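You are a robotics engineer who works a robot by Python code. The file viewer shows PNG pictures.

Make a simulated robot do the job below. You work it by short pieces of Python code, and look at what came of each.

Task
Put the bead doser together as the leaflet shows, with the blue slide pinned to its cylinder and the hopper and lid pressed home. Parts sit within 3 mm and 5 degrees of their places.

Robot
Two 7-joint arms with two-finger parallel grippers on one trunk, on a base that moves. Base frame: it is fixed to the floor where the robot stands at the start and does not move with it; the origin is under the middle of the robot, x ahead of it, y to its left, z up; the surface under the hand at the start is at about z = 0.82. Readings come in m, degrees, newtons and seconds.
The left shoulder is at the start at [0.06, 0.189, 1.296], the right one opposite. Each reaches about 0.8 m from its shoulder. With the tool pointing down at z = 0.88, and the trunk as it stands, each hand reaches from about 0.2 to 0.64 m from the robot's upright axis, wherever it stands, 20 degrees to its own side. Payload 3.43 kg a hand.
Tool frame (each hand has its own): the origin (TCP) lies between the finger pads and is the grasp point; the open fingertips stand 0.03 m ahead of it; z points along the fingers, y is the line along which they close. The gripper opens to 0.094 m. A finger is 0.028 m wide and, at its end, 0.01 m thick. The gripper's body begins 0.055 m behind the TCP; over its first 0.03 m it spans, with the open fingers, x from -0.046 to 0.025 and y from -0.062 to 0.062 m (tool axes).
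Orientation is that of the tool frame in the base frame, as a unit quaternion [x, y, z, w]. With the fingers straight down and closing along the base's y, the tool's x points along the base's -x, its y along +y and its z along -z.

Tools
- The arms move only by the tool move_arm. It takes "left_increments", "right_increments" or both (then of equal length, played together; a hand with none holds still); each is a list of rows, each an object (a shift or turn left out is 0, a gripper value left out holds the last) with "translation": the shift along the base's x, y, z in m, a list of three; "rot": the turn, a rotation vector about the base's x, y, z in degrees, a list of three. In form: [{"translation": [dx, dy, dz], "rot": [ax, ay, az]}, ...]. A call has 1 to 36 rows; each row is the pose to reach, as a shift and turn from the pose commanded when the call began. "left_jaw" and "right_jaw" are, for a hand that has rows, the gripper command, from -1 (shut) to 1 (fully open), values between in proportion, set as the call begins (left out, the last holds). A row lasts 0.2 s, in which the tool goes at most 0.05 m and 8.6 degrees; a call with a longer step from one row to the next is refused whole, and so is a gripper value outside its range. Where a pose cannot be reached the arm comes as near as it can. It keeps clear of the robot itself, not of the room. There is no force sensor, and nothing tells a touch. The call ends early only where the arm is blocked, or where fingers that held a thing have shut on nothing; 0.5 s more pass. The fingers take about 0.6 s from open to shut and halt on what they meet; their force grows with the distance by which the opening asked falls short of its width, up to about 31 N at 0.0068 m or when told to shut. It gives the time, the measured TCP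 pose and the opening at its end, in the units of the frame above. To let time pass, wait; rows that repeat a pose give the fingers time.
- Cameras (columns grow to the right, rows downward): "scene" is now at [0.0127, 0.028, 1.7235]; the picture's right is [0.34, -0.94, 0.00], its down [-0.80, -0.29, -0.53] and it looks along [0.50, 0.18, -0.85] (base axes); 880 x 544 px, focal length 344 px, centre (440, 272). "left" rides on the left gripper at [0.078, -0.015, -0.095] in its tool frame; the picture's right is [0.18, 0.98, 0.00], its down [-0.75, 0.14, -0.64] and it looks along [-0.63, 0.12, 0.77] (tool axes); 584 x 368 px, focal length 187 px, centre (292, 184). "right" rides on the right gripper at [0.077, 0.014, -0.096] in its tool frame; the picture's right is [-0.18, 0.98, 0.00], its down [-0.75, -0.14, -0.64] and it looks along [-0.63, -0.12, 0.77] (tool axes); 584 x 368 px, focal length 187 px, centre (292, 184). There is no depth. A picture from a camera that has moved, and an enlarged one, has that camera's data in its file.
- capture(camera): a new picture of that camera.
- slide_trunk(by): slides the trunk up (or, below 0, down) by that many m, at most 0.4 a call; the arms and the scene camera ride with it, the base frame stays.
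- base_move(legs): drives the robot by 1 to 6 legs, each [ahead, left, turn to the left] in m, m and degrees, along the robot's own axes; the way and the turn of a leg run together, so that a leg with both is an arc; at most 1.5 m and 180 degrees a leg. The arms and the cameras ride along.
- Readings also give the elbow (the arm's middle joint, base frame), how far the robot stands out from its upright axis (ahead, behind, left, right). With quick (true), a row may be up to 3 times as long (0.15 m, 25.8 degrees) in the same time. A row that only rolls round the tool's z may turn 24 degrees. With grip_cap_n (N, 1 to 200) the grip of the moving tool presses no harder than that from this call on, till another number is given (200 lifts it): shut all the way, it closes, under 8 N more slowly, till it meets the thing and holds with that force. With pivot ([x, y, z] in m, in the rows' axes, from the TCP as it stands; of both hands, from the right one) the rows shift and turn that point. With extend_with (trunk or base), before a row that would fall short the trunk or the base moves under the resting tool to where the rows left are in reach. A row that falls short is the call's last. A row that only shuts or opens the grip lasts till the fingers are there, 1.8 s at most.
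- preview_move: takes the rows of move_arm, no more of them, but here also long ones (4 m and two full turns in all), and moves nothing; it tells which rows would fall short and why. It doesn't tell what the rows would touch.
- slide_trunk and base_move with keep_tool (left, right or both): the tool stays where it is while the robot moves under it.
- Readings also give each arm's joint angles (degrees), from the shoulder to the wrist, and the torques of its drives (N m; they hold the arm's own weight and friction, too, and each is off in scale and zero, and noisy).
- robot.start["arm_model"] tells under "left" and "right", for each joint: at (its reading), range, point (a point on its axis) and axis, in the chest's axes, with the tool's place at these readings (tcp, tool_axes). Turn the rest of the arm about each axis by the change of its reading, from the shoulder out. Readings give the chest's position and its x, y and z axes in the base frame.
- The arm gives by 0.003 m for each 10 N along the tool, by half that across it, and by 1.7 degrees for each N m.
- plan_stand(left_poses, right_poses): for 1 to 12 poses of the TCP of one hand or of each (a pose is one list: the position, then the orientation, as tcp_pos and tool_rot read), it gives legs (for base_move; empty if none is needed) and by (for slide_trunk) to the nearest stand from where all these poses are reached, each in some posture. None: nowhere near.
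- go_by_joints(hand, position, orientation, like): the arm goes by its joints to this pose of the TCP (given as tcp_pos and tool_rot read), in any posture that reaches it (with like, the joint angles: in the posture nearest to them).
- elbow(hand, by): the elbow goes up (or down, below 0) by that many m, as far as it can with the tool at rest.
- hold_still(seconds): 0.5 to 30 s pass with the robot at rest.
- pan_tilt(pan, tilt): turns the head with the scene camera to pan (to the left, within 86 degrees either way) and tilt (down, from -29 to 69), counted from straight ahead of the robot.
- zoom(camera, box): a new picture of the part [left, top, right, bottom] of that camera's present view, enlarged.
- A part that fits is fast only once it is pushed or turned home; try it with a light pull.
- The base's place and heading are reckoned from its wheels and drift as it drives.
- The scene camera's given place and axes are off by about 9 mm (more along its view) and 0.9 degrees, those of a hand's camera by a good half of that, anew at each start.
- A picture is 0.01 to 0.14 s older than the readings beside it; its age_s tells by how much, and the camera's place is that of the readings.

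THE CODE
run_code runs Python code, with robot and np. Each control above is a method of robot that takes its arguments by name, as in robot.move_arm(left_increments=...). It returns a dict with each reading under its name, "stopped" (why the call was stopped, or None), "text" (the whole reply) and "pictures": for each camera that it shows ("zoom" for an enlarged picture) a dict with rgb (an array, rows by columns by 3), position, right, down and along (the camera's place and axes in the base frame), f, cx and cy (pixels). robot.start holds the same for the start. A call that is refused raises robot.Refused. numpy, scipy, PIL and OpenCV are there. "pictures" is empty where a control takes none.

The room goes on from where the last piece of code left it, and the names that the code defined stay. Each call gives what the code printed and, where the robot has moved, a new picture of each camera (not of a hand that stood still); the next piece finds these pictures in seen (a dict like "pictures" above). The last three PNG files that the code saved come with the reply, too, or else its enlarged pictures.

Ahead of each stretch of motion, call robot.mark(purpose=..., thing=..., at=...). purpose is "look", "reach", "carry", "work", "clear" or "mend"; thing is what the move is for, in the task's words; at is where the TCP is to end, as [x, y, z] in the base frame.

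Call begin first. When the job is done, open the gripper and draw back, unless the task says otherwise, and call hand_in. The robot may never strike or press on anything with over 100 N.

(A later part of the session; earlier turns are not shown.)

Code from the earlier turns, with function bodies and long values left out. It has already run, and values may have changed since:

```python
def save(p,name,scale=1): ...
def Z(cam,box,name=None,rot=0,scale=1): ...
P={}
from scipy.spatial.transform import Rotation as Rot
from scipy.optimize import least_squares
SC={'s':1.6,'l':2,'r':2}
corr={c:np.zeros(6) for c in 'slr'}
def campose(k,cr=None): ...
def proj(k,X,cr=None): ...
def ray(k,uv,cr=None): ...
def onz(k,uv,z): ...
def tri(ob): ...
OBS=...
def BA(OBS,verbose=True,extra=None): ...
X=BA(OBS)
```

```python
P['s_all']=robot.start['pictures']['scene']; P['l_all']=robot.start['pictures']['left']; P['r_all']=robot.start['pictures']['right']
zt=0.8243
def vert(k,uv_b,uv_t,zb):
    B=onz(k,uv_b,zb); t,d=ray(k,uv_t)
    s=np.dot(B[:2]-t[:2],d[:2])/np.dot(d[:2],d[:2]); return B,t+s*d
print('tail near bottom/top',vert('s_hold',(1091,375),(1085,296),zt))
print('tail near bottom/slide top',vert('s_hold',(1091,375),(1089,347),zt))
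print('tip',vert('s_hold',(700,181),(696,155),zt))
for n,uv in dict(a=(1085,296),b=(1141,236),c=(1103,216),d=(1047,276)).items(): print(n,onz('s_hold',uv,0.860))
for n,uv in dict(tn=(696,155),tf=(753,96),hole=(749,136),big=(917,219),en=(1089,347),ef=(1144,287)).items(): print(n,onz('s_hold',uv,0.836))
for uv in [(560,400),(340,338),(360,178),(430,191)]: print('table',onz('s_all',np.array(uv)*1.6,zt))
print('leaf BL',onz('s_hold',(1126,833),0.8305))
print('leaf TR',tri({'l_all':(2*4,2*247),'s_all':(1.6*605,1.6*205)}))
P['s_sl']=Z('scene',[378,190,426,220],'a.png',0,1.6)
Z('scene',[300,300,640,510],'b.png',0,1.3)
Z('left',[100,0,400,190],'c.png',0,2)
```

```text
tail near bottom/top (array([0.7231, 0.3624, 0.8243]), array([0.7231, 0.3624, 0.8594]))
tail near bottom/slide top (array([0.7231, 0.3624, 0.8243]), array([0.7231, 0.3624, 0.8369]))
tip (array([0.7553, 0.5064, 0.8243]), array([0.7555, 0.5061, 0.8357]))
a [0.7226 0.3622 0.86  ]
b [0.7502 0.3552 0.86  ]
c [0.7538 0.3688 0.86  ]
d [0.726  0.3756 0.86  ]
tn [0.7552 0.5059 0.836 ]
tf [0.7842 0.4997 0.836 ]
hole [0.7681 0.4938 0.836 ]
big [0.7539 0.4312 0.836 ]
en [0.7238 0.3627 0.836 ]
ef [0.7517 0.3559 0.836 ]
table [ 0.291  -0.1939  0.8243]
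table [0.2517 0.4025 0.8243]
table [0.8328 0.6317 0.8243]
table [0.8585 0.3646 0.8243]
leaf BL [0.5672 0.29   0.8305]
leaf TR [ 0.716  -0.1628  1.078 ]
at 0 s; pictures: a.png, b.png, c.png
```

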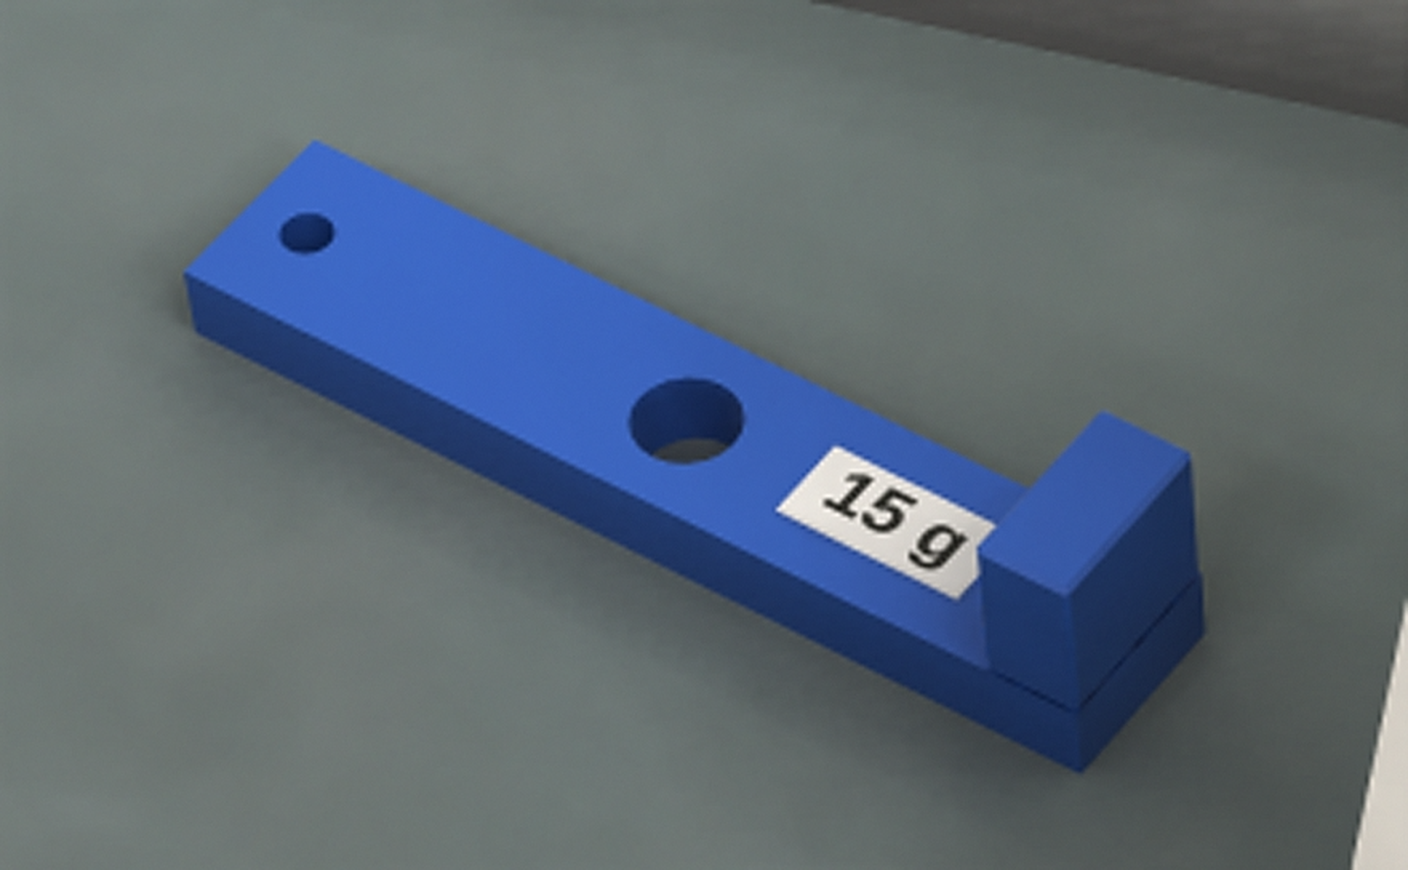

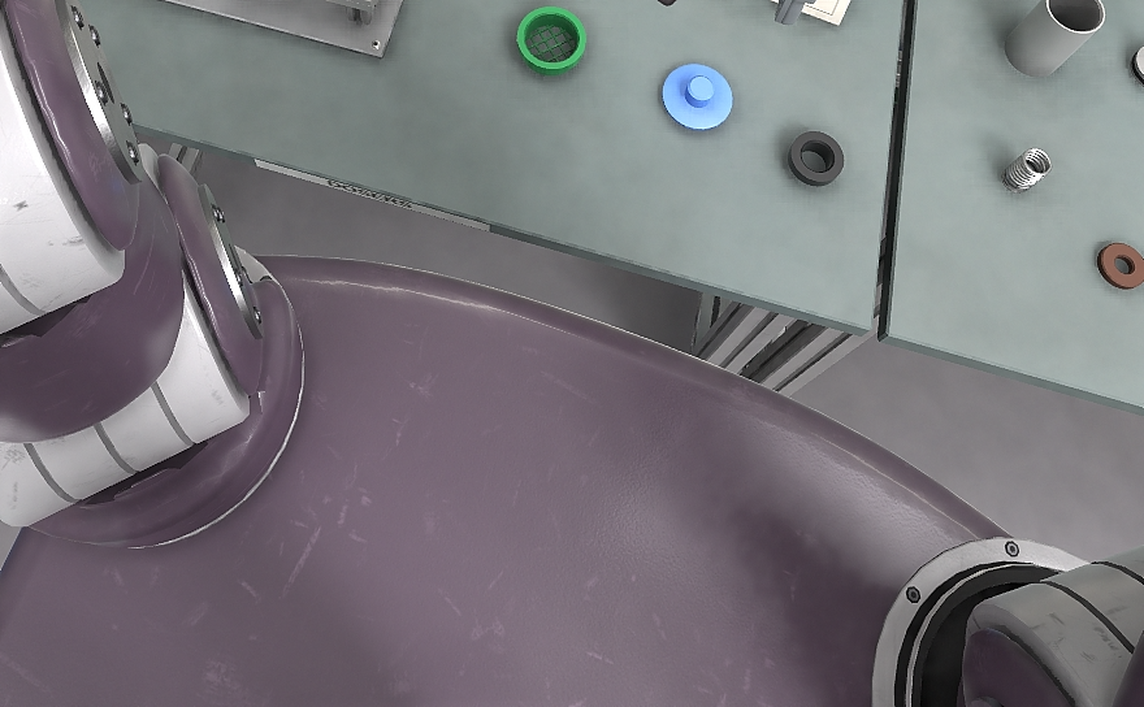

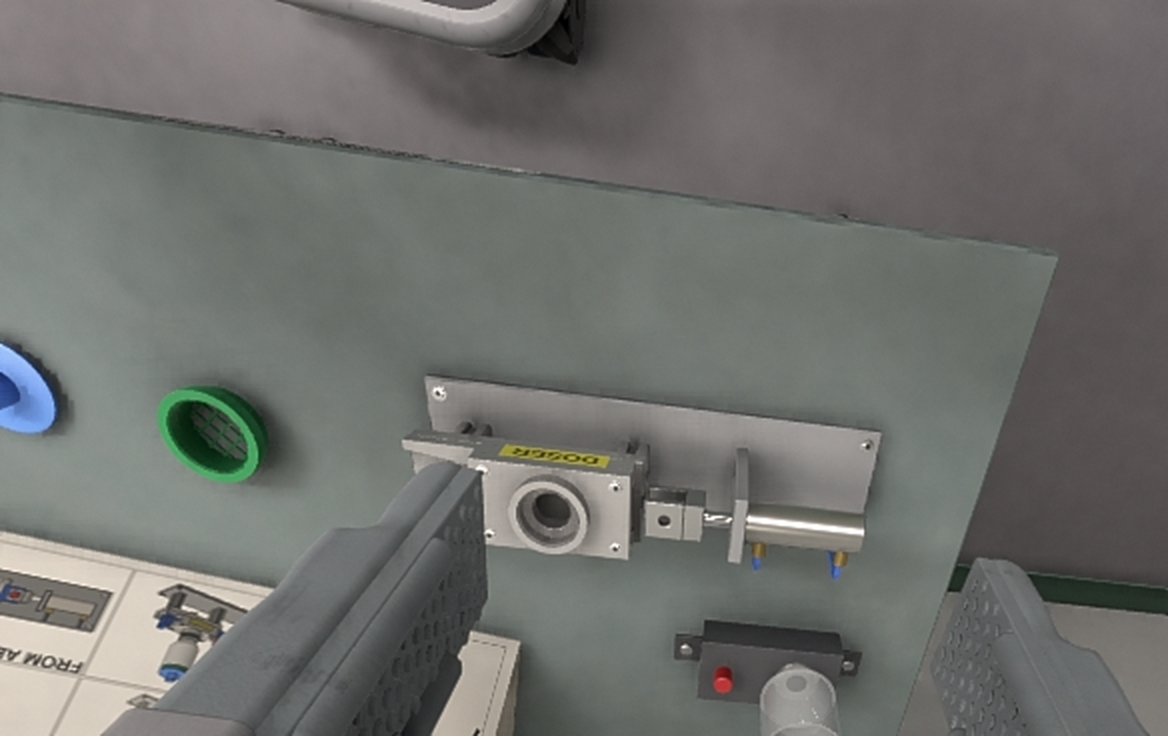

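```python
def Rtool(yaw,tilt=0):
    # yaw 0: closing along base y, camera on the -x side ; tilt>0: fingers lean away from the camera side
    return Rot.from_euler('z',yaw,degrees=True)*Rot.from_euler('y',-tilt,degrees=True)*Rot.from_quat([0,1,0,0])
def pose(p,yaw,tilt=0): return list(map(float,p))+list(map(float,Rtool(yaw,tilt).as_quat()))
for uv in [(390,377),(450,385),(520,412),(590,452)]: print('chest',onz('s_all',np.array(uv)*1.6,1.19))
for tilt in (0,15,25):
    r=robot.plan_stand(left_poses=[pose([0.738,0.3655,0.868],-12.5,tilt),pose([0.738,0.3655,0.97],-12.5,tilt),pose([0.421,0.13,0.936],3.8,tilt),pose([0.413,0.265,0.936],3.8,tilt),pose([0.549,0.452,0.89],0),pose([0.405,0.395,0.95],0)],
      right_poses=[pose([0.406,-0.124,0.86],0),pose([0.409,0.33,0.96],0),pose([0.409,0.33,1.12],0)])
    print(tilt,r['text'])
P['r_base']=Z('right',[150,0,380,140],'a.png',0,2)
P['s_leaf']=Z('scene',[400,150,480,270],'b.png',0,1.6)
```

```text
chest [0.125  0.1499 1.19  ]
chest [0.1445 0.0593 1.19  ]
chest [ 0.1422 -0.0493  1.19  ]
chest [ 0.1236 -0.1518  1.19  ]
0 legs: [[0.225, 0.075, 0.0], [0.0, 0.0, 15.0]]
by: 0.0
15 legs: [[0.15, 0.15, 0.0]]
by: 0.0
25 legs: [[0.15, 0.375, 0.0], [0.0, 0.0, -30.0]]
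by: 0.0
at 0 s; pictures: scene, a.png, b.png
```

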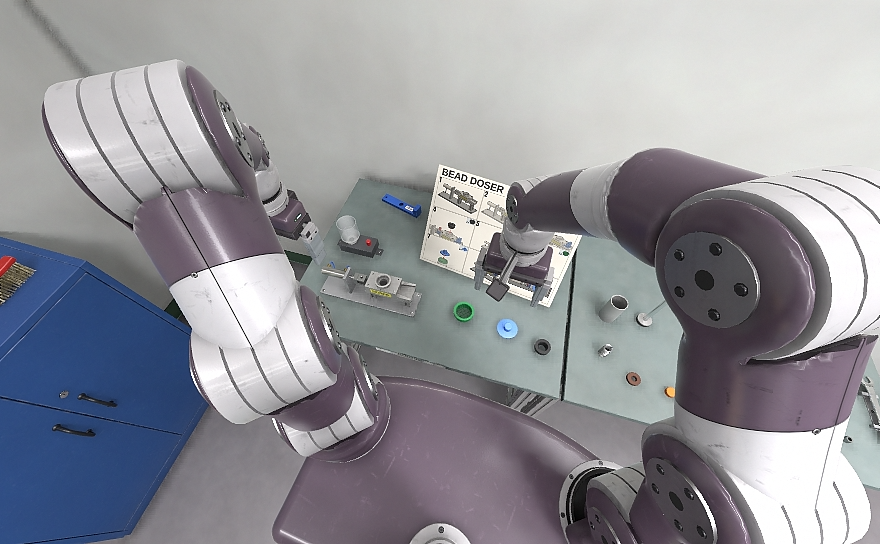

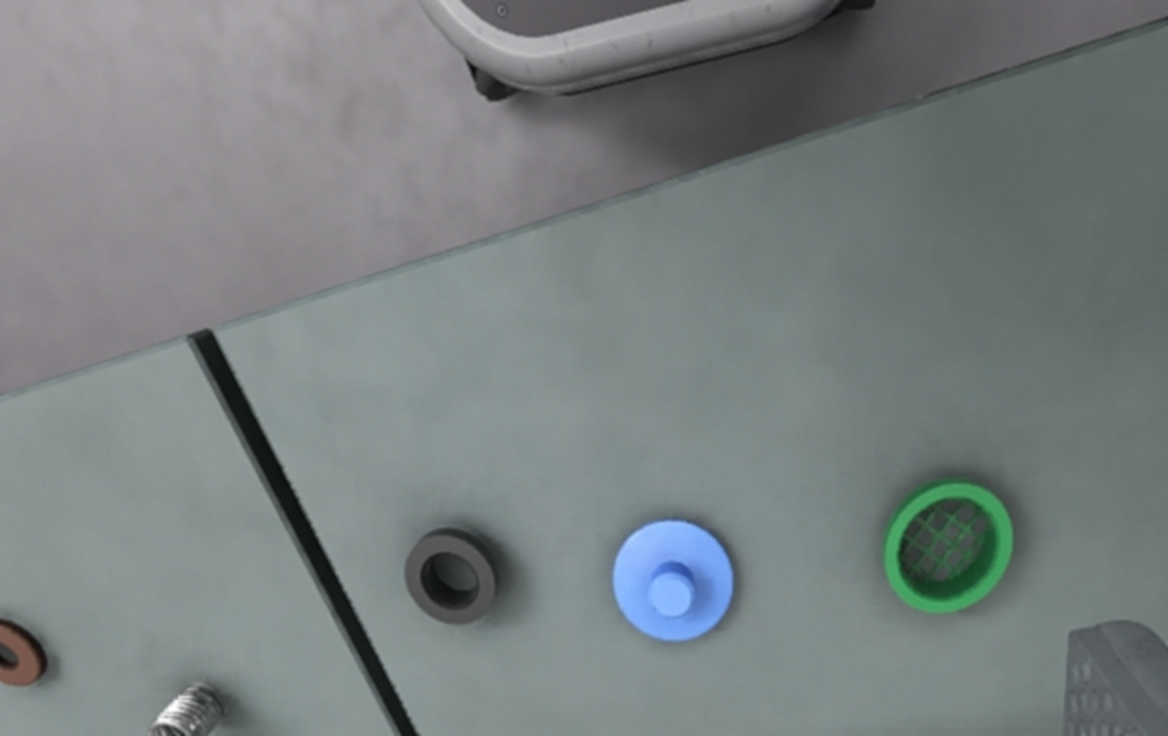

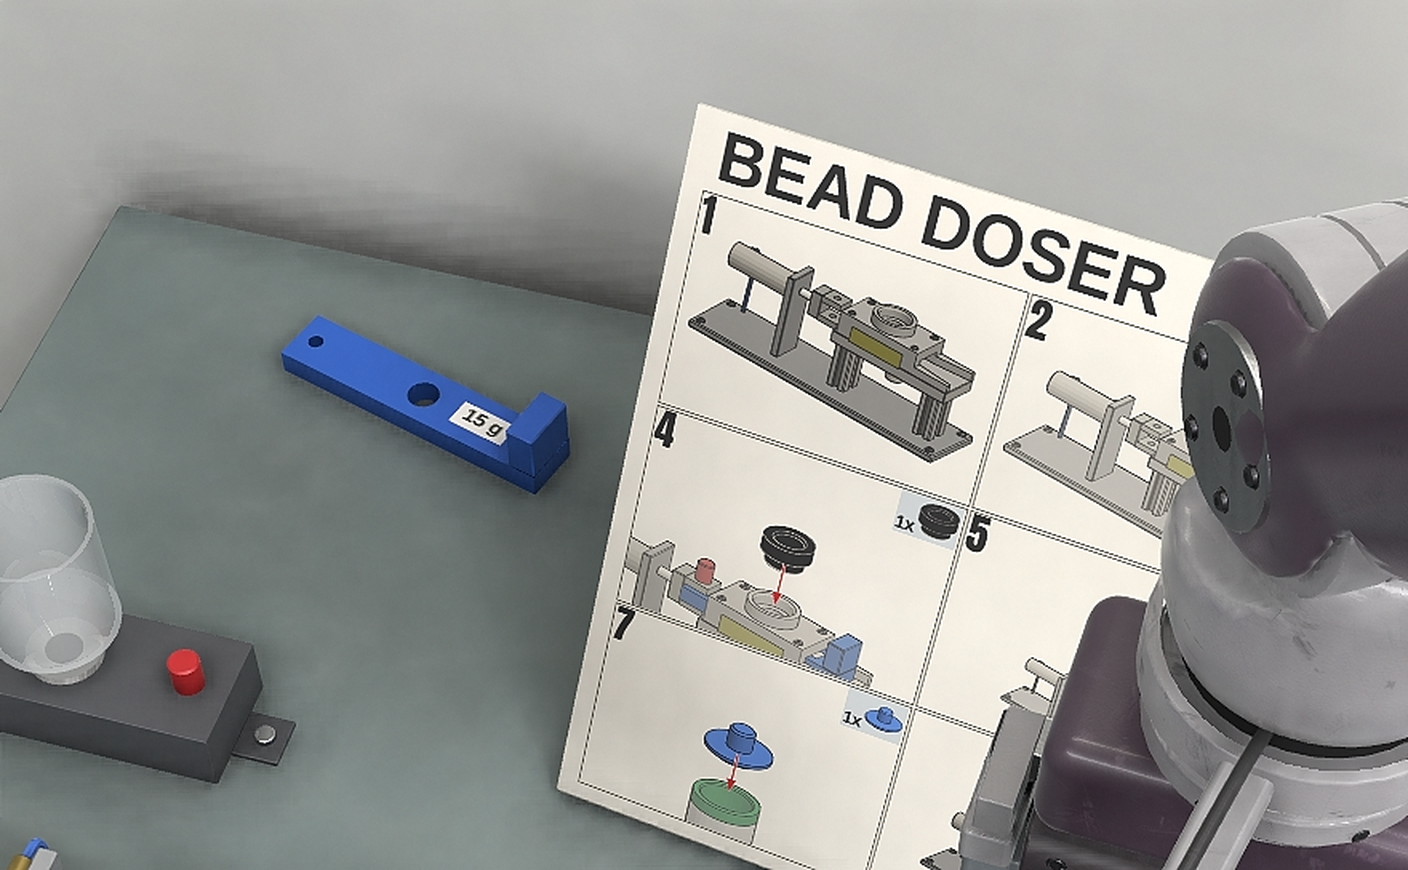

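```python
BL=onz('s_hold',(1126,833),0.8305); BR=X['leaf']; e=(BL-BR)/np.linalg.norm(BL-BR)
t,d=ray('s_leaf',(699,103)); TL=t+d*np.dot(BL-t,e)/np.dot(d,e); print('TL',TL,'BL',BL,np.linalg.norm(TL-BL),np.linalg.norm(BL-BR))
for z in (0.05,0.2,0.3): print('base',z,onz('r_base',(560,92),z),onz('r_base',(780,42),z),onz('r_base',(495,100),z),onz('l_all',(2*248,2*16),z),onz('l_all',(2*225,2*13.5),z))
for uv in [(128,535),(205,405),(95,262),(190,325)]: print('cab',onz('s_all',np.array(uv)*1.6,0.0),onz('s_all',np.array(uv)*1.6,0.9))
print('cab l',onz('l_all',(2*426,2*57),0.05))
AM=robot.start['arm_model']
def fk(side,q):
    m=AM[side]; R=np.eye(3); t=np.zeros(3); pts=[]
    for i in range(7):
        p=np.array(m['point'][i]); a=np.array(m['axis'][i]); a=a/np.linalg.norm(a)
        pts.append(R@p+t)
        Ri=Rot.from_rotvec(a*np.radians(q[i]-m['at'][i])).as_matrix()
        t=t+R@(p-Ri@p); R=R@Ri
    return R@np.array(m['tcp'])+t, R@np.array(m['tool_axes']).T, np.array(pts)
def ik(side,p,Rt,stand,q0=None):
    bx,by,h,cz=stand; Rc=Rot.from_euler('z',h,degrees=True).as_matrix(); c=np.array([bx,by,cz])
    pl=Rc.T@(np.array(p)-c); Rl=Rc.T@Rt.as_matrix(); m=AM[side]; q0=np.array(m['at'] if q0 is None else q0); rg=np.array(m['range'])
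    def f(q):
        a,R,_=fk(side,q); return np.concatenate([(a-pl)*1000,np.degrees(Rot.from_matrix(R@Rl.T).as_rotvec())*3,(q-q0)*0.005])
    s=least_squares(f,np.clip(q0,rg[:,0]+3.1,rg[:,1]-3.1),bounds=(rg[:,0]+3,rg[:,1]-3))
    return s.x,np.linalg.norm(s.fun[:6]),fk(side,s.x)[2]@Rc.T+c
pp=np.array(AM['left']['point']); print(np.linalg.norm(np.diff(pp,axis=0),axis=1))
for stand in [(0.15,0.18,0,1.295),(0.15,0.18,0,1.22),(0.13,0.18,0,1.22),(0.1,0.22,-15,1.25),(0.11,0.22,-15,1.295),(0.10,0.25,-20,1.295)]:
    print(stand)
    for side,p,y,tl in [('left',[0.738,0.3655,0.868],-12.5,0),('left',[0.738,0.3655,0.868],-12.5,15),('left',[0.421,0.11,0.936],3.8,0),('left',[0.405,0.395,0.95],0,0),('left',[0.409,0.33,1.1],0,0),('right',[0.406,-0.124,0.86],0,0),('right',[0.43,-0.024,0.86],0,0),('right',[0.409,0.33,1.1],0,0)]:
        q,e_,pts=ik(side,p,Rtool(y,tl),stand); print('  ',side,p,tl,np.round(q),round(e_,1))
```

```text
TL [0.7143 0.2788 1.0874] BL [0.5672 0.29   0.8305] 0.2963265467214859 0.4138955531397323
base 0.05 [ 0.2147 -0.1192  0.05  ] [0.2177 0.0974 0.05  ] [ 0.2089 -0.1836  0.05  ] [0.2094 0.1816 0.05  ] [0.2213 0.0688 0.05  ]
base 0.2 [ 0.2215 -0.1015  0.2   ] [0.2242 0.089  0.2   ] [ 0.2165 -0.1581  0.2   ] [0.21   0.2086 0.2   ] [0.2205 0.1092 0.2   ]
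base 0.3 [ 0.2261 -0.0896  0.3   ] [0.2285 0.0833 0.3   ] [ 0.2215 -0.1411  0.3   ] [0.2104 0.2265 0.3   ] [0.2199 0.1361 0.3   ]
cab [-0.5496  1.1391  0.    ] [-0.2551  0.5616  0.9   ]
cab [-0.0435  1.1824  0.    ] [-0.0132  0.5823  0.9   ]
cab [0.4035 2.3445 0.    ] [0.2005 1.1377 0.9   ]
cab [0.2644 1.5321 0.    ] [0.134  0.7494 0.9   ]
cab l [0.1973 1.166  0.05  ]
[0.1    0.1588 0.1624 0.0932 0.184  0.07  ]
(0.15, 0.18, 0, 1.295)
   left [0.738, 0.3655, 0.868] 0 [ -0.  92.   4.  39.   0.  45. -12.] 0.0
   left [0.738, 0.3655, 0.868] 15 [  1.  77.  18.  54.  13.  16. -25.] 0.0
   left [0.421, 0.11, 0.936] 0 [-51.  40.  43.  90.   1.   8.  54.] 0.0
   left [0.405, 0.395, 0.95] 0 [  8.  19.  65. 106.  -0. -11.  -8.] 0.0
   left [0.409, 0.33, 1.1] 0 [-11.  -8.  45. 128.   0.  14.  10.] 0.0
   right [0.406, -0.124, 0.86] 0 [ 30.  52.  46.  99.   0. -18. -30.] 0.0
   right [0.43, -0.024, 0.86] 0 [  4.  52.  48.  99.   0. -19.  -4.] 0.0
   right [0.409, 0.33, 1.1] 0 [-60.  30.  17. 100.   0.  32.  60.] 0.0
(0.15, 0.18, 0, 1.22)
   left [0.738, 0.3655, 0.868] 0 [ -0.  75.  11.  50.   0.  45. -12.] 0.0
   left [0.738, 0.3655, 0.868] 15 [  1.  63.  22.  63.  11.  18. -24.] 0.0
   left [0.421, 0.11, 0.936] 0 [-51.  26.  42.  97.   0.  15.  54.] 0.0
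   left [0.405, 0.395, 0.95] 0 [  8.   2.  59. 119.  18.   0. -26.] 0.0
   left [0.409, 0.33, 1.1] 0 [-11. -15.  30. 134.   0.  31.  10.] 0.0
   right [0.406, -0.124, 0.86] 0 [ 30.  36.  46. 111.   0. -13. -30.] 0.0
   right [0.43, -0.024, 0.86] 0 [  4.  35.  48. 111.   0. -14.  -4.] 0.0
   right [0.409, 0.33, 1.1] 0 [-60.  23.  12. 101.   0.  44.  60.] 0.0
(0.13, 0.18, 0, 1.22)
   left [0.738, 0.3655, 0.868] 0 [ -0.  82.   5.  42.   0.  51. -12.] 0.0
   left [0.738, 0.3655, 0.868] 15 [  1.  67.  18.  58.   9.  23. -22.] 0.0
   left [0.421, 0.11, 0.936] 0 [-48.  28.  40.  95.   0.  17.  51.] 0.0
   left [0.405, 0.395, 0.95] 0 [  7.  10.  50. 119.  19.   0. -26.] 0.0
   left [0.409, 0.33, 1.1] 0 [-10. -14.  33. 128.   0.  33.   9.] 0.0
   right [0.406, -0.124, 0.86] 0 [ 28.  38.  43. 109.   0. -10. -28.] 0.0
   right [0.43, -0.024, 0.86] 0 [  3.  37.  44. 110.   0. -11.  -4.] 0.0
   right [0.409, 0.33, 1.1] 0 [-57.  25.  11.  99.   0.  45.  57.] 0.0
(0.1, 0.22, -15, 1.25)
   left [0.738, 0.3655, 0.868] 0 [ 13.  82.   8.  45.   0.  45. -10.] 0.0
   left [0.738, 0.3655, 0.868] 15 [ 14.  69.  20.  59.  10.  18. -20.] 0.0
   left [0.421, 0.11, 0.936] 0 [-37.  33.  41.  92.   0.  14.  55.] 0.0
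   left [0.405, 0.395, 0.95] 0 [ 18.  10.  60. 115.  -1.  -5.  -2.] 0.0
   left [0.409, 0.33, 1.1] 0 [ -0. -12.  37. 130.   0.  25.  15.] 0.0
   right [0.406, -0.124, 0.86] 0 [ 11.  58.  20. 102. -30.   0.   4.] 0.0
   right [0.43, -0.024, 0.86] 0 [ -7.  54.  27.  99. -21.   0.  13.] 0.0
   right [0.409, 0.33, 1.1] 0 [-61.  32.  11.  93.   0.  44.  46.] 0.0
(0.11, 0.22, -15, 1.295)
   left [0.738, 0.3655, 0.868] 0 [ 13.  89.   6.  41.   0.  43. -10.] 0.0
   left [0.738, 0.3655, 0.868] 15 [ 14.  76.  19.  56.  12.  15. -22.] 0.0
   left [0.421, 0.11, 0.936] 0 [-38.  41.  42.  88.   1.   9.  57.] 0.0
   left [0.405, 0.395, 0.95] 0 [ 18.  18.  66. 107.  -0. -12.  -3.] 0.0
   left [0.409, 0.33, 1.1] 0 [ -1.  -8.  45. 129.   0.  14.  16.] 0.0
   right [0.406, -0.124, 0.86] 0 [ 12.  62.  27.  93.   2.  -2. -28.] 0.0
   right [0.43, -0.024, 0.86] 0 [-7. 60. 31. 92.  1. -3. -9.] 0.0
   right [0.409, 0.33, 1.1] 0 [-62.  36.  14.  94.   0.  37.  47.] 0.0
(0.1, 0.25, -20, 1.295)
   left [0.738, 0.3655, 0.868] 0 [16. 88.  7. 43.  0. 42. -8.] 0.0
   left [0.738, 0.3655, 0.868] 15 [ 16.  75.  20.  57.  10.  14. -18.] 0.0
   left [0.421, 0.11, 0.936] 0 [-36.  43.  40.  86.   0.  12.  59.] 0.0
   left [0.405, 0.395, 0.95] 0 [ 17.  18.  67. 107.  -0. -12.   4.] 0.0
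   left [0.409, 0.33, 1.1] 0 [ -2.  -7.  45. 128.   0.  14.  22.] 0.0
   right [0.406, -0.124, 0.86] 0 [  9.  64.  25.  85.  -1.   5. -28.] 0.0
   right [0.43, -0.024, 0.86] 0 [ -8.  64.  25.  88.  -1.   2. -11.] 0.0
   right [0.409, 0.33, 1.1] 0 [-61.  35.  14.  94.   0.  37.  41.] 0.0
at 0 s; pictures: none, as the robot has not moved
```

```python
th=np.radians(-17); V=np.array([[np.sin(th)/th,-(1-np.cos(th))/th],[(1-np.cos(th))/th,np.sin(th)/th]])
leg=np.linalg.solve(V,[0.102,0.23]); print(leg)
robot.mark(purpose='reach',thing='blue slide',at=[0.507,0.547,1.21])
S=robot.base_move(legs=[[float(leg[0]),float(leg[1]),-17]])
print(S['text'])
```

```text
[0.0671 0.2434]
t: 2.4
left_tcp_pos: [0.5143, 0.5441, 1.21]
left_tool_rot: [0.154, 0.988, -0.002, 0.0]
left_finger_gap: 0.094
left_joint angles: [44.7, 1.8, 26.1, 106.1, 0.0, 46.2, -44.7]
left_joint torques: [-0.46, -9.47, -7.75, -2.95, -0.2, 0.03, 0.21]
left_elbow: [0.3169, 0.4422, 1.5789]
right_tcp_pos: [0.4437, 0.1394, 1.1992]
right_tool_rot: [0.154, 0.988, -0.001, -0.001]
right_finger_gap: 0.094
right_joint angles: [-35.1, 14.2, 12.5, 109.6, -0.1, 43.8, 35.1]
right_joint torques: [0.29, -7.81, -5.32, -3.09, -0.01, -0.04, -0.06]
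right_elbow: [0.2404, 0.0733, 1.5751]
trunk travel left (down, up): [-0.868, 0.122]
robot x, y, heading: [0.1034, 0.2296, -17.8]
stands out: [0.405, 0.244, 0.485, 0.278]
chest position: [0.1072, 0.2325, 1.2958]
chest axes: [[0.9526, -0.3043, -0.0012], [0.3043, 0.9526, -0.0022], [0.0018, 0.0018, 1.0]]
head pan, tilt: [20.1, 57.9]
at 2 s; pictures: scene, right, left
```

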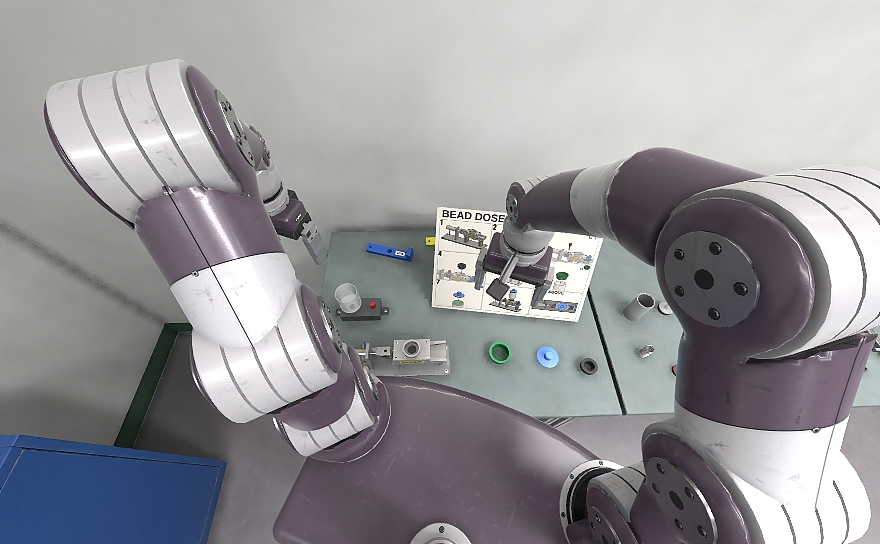

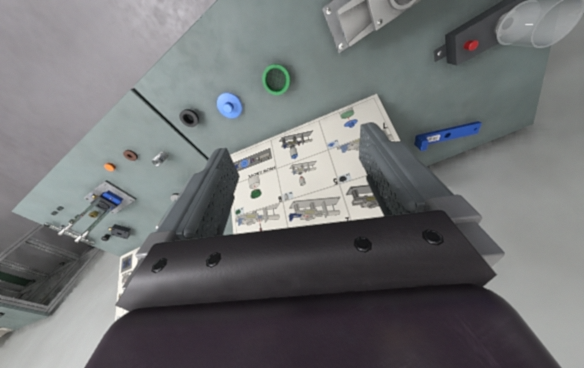

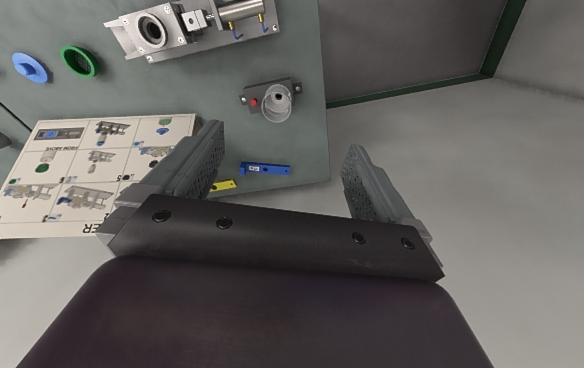

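```python
Z('left',[40,175,130,232],'a.png',2,1.5)
P['l2_sl']=Z('left',[215,140,315,203],'b.png',0,2)
P['r2_sl']=Z('right',[398,105,498,168],'c.png',0,2)
```

```text
at 2 s; pictures: a.png, b.png, c.png
```

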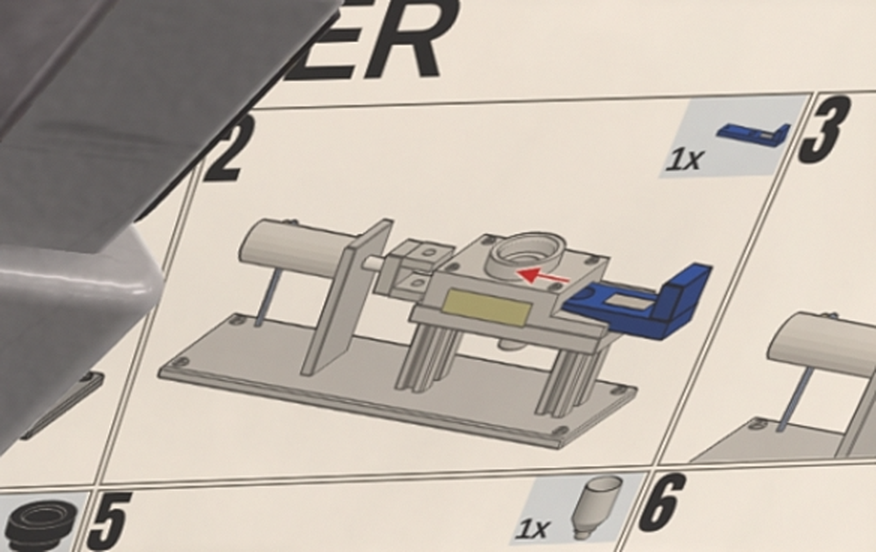

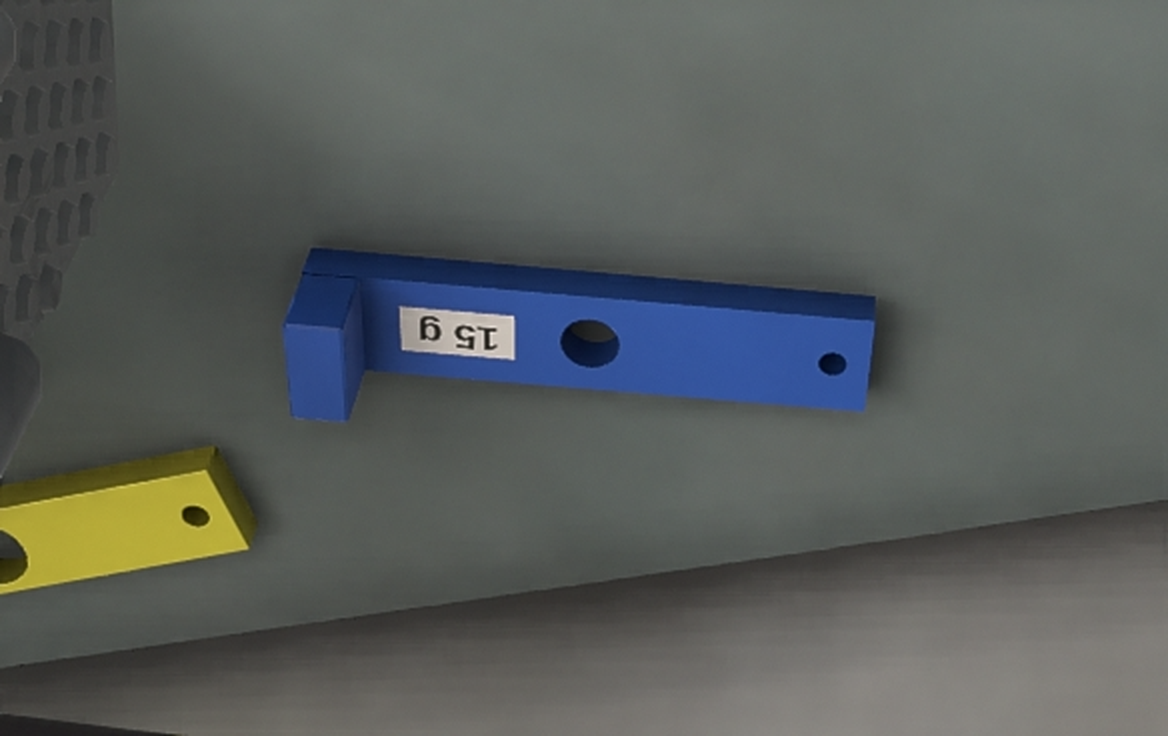

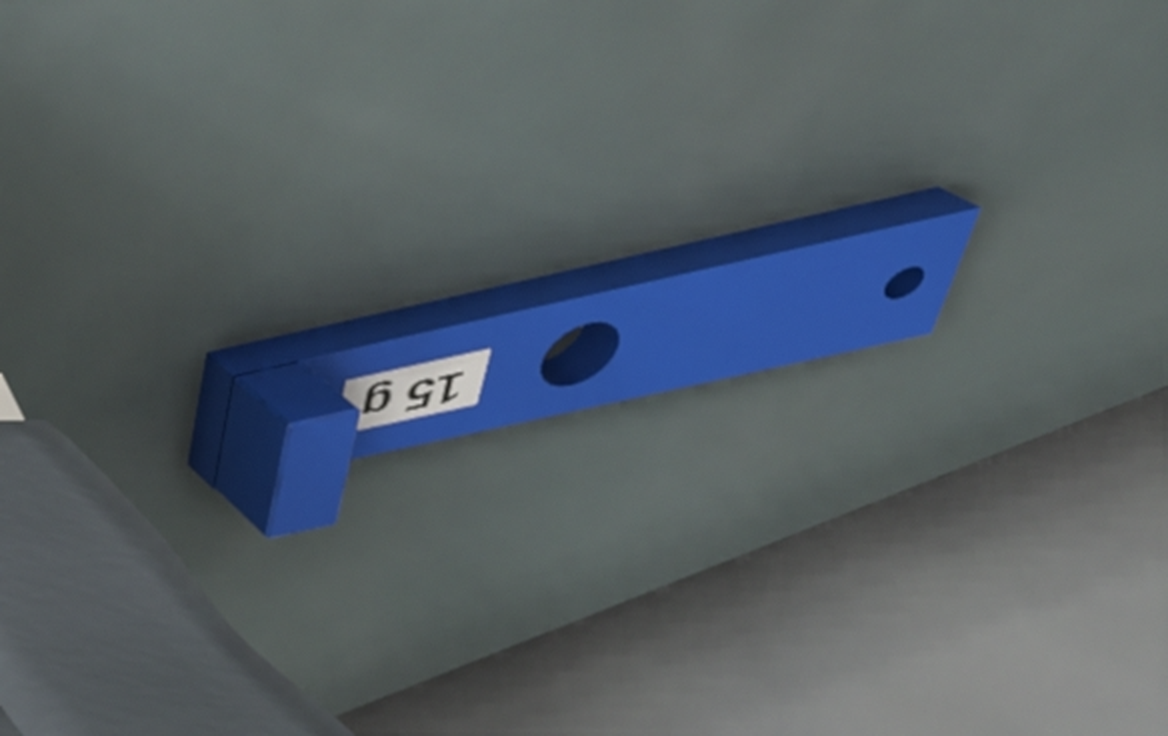

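```python
P['s2_dos']=Z('scene',[345,310,465,384],'a.png',0,1.6)
P['l2_dos']=Z('left',[98,0,228,82],'b.png',0,2)
P['r2_dos']=Z('right',[315,0,495,113],'c.png',0,2)
```

```text
at 2 s; pictures: a.png, b.png, c.png
```

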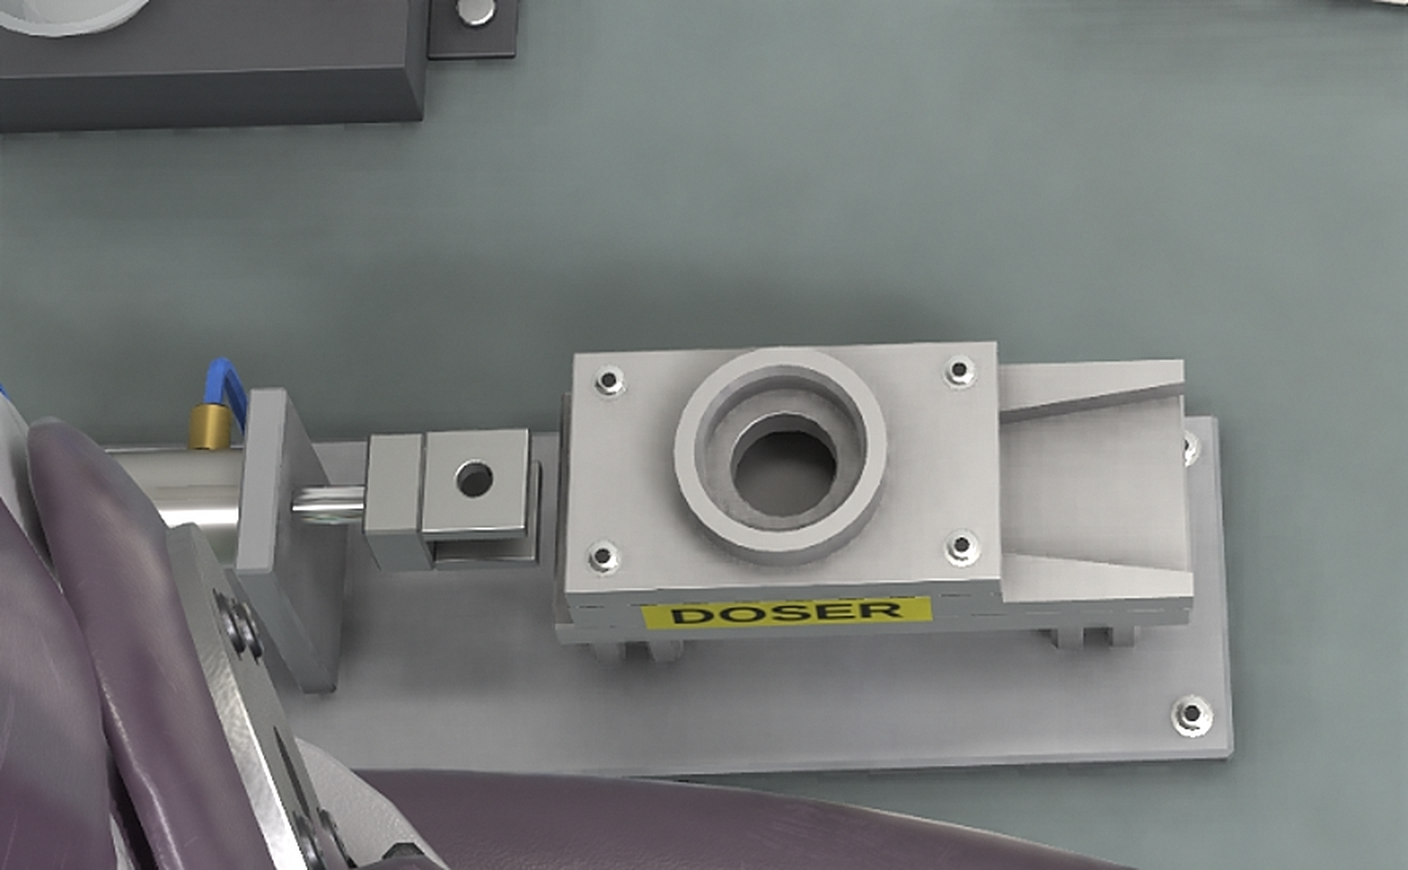

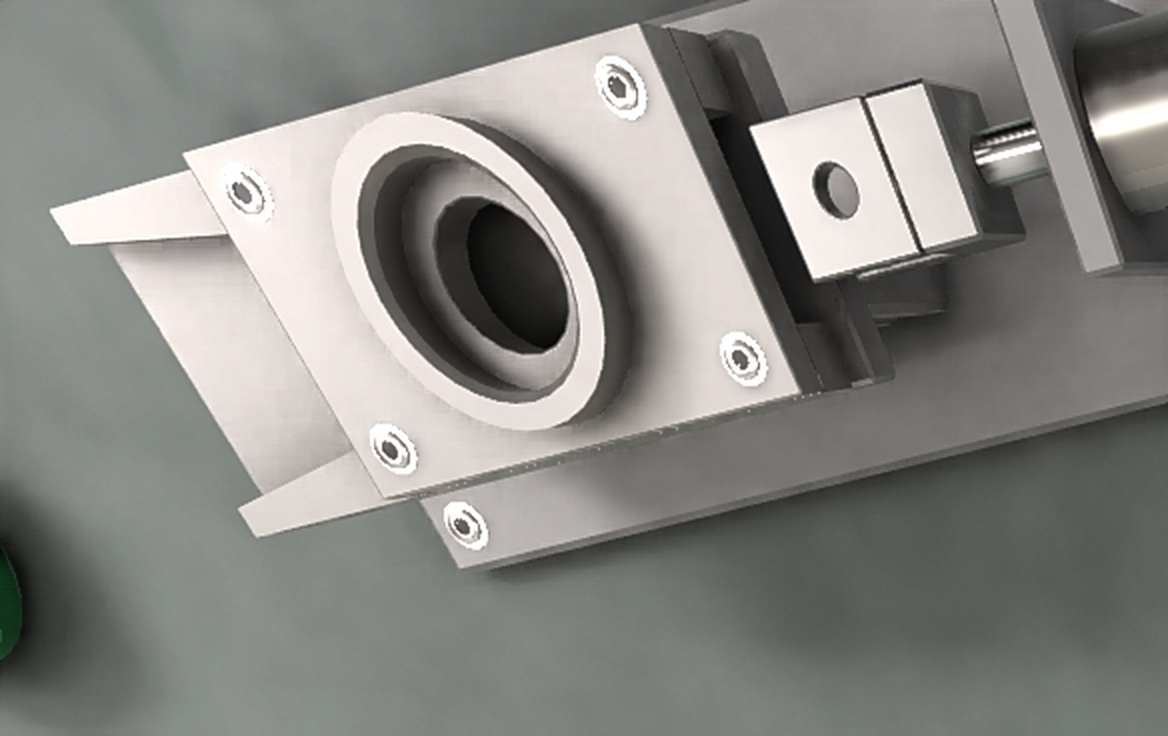

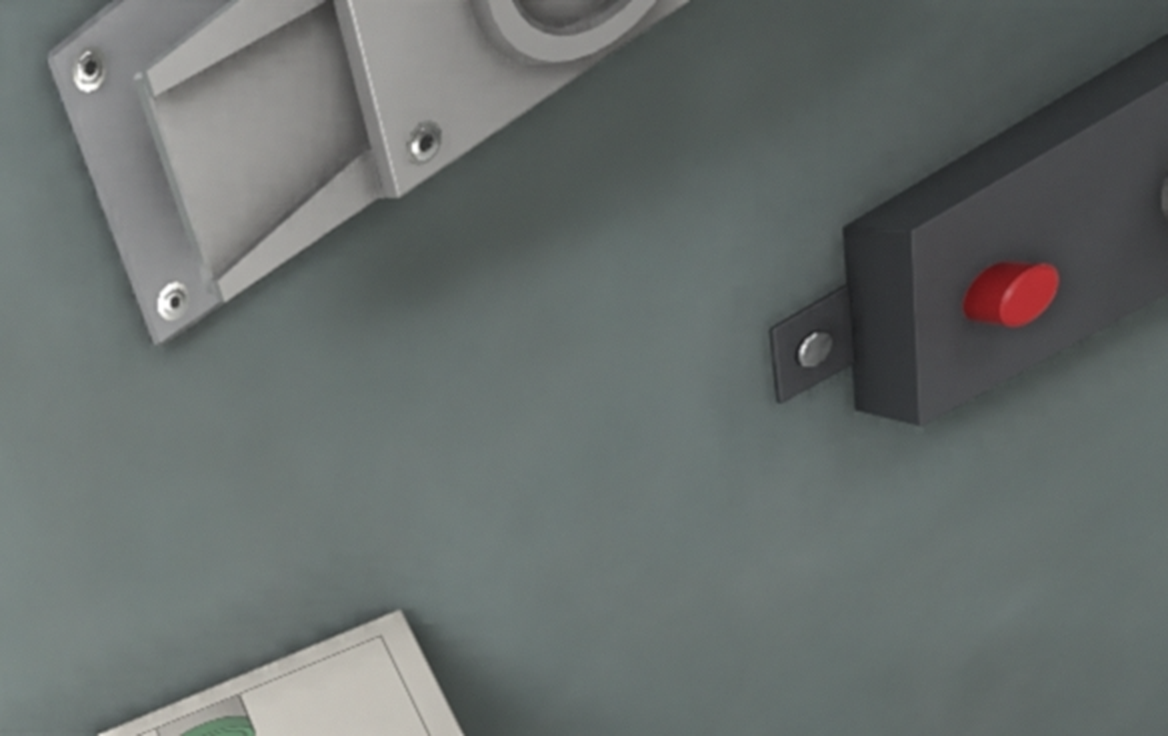

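```python
P['s2_hold']=Z('scene',[310,238,446,322],'a.png',0,1.6)
P['l2_hold']=Z('left',[222,68,322,131],'b.png',0,2)
P['s2_par']=Z('scene',[483,310,603,384],'c.png',0,1.6)
P['r2_par']=Z('right',[172,55,302,137])
P['l2_par']=Z('left',[5,30,110,96])
P['l2_cyl']=Z('left',[185,0,285,63])
```

```text
at 2 s; pictures: a.png, b.png, c.png
```

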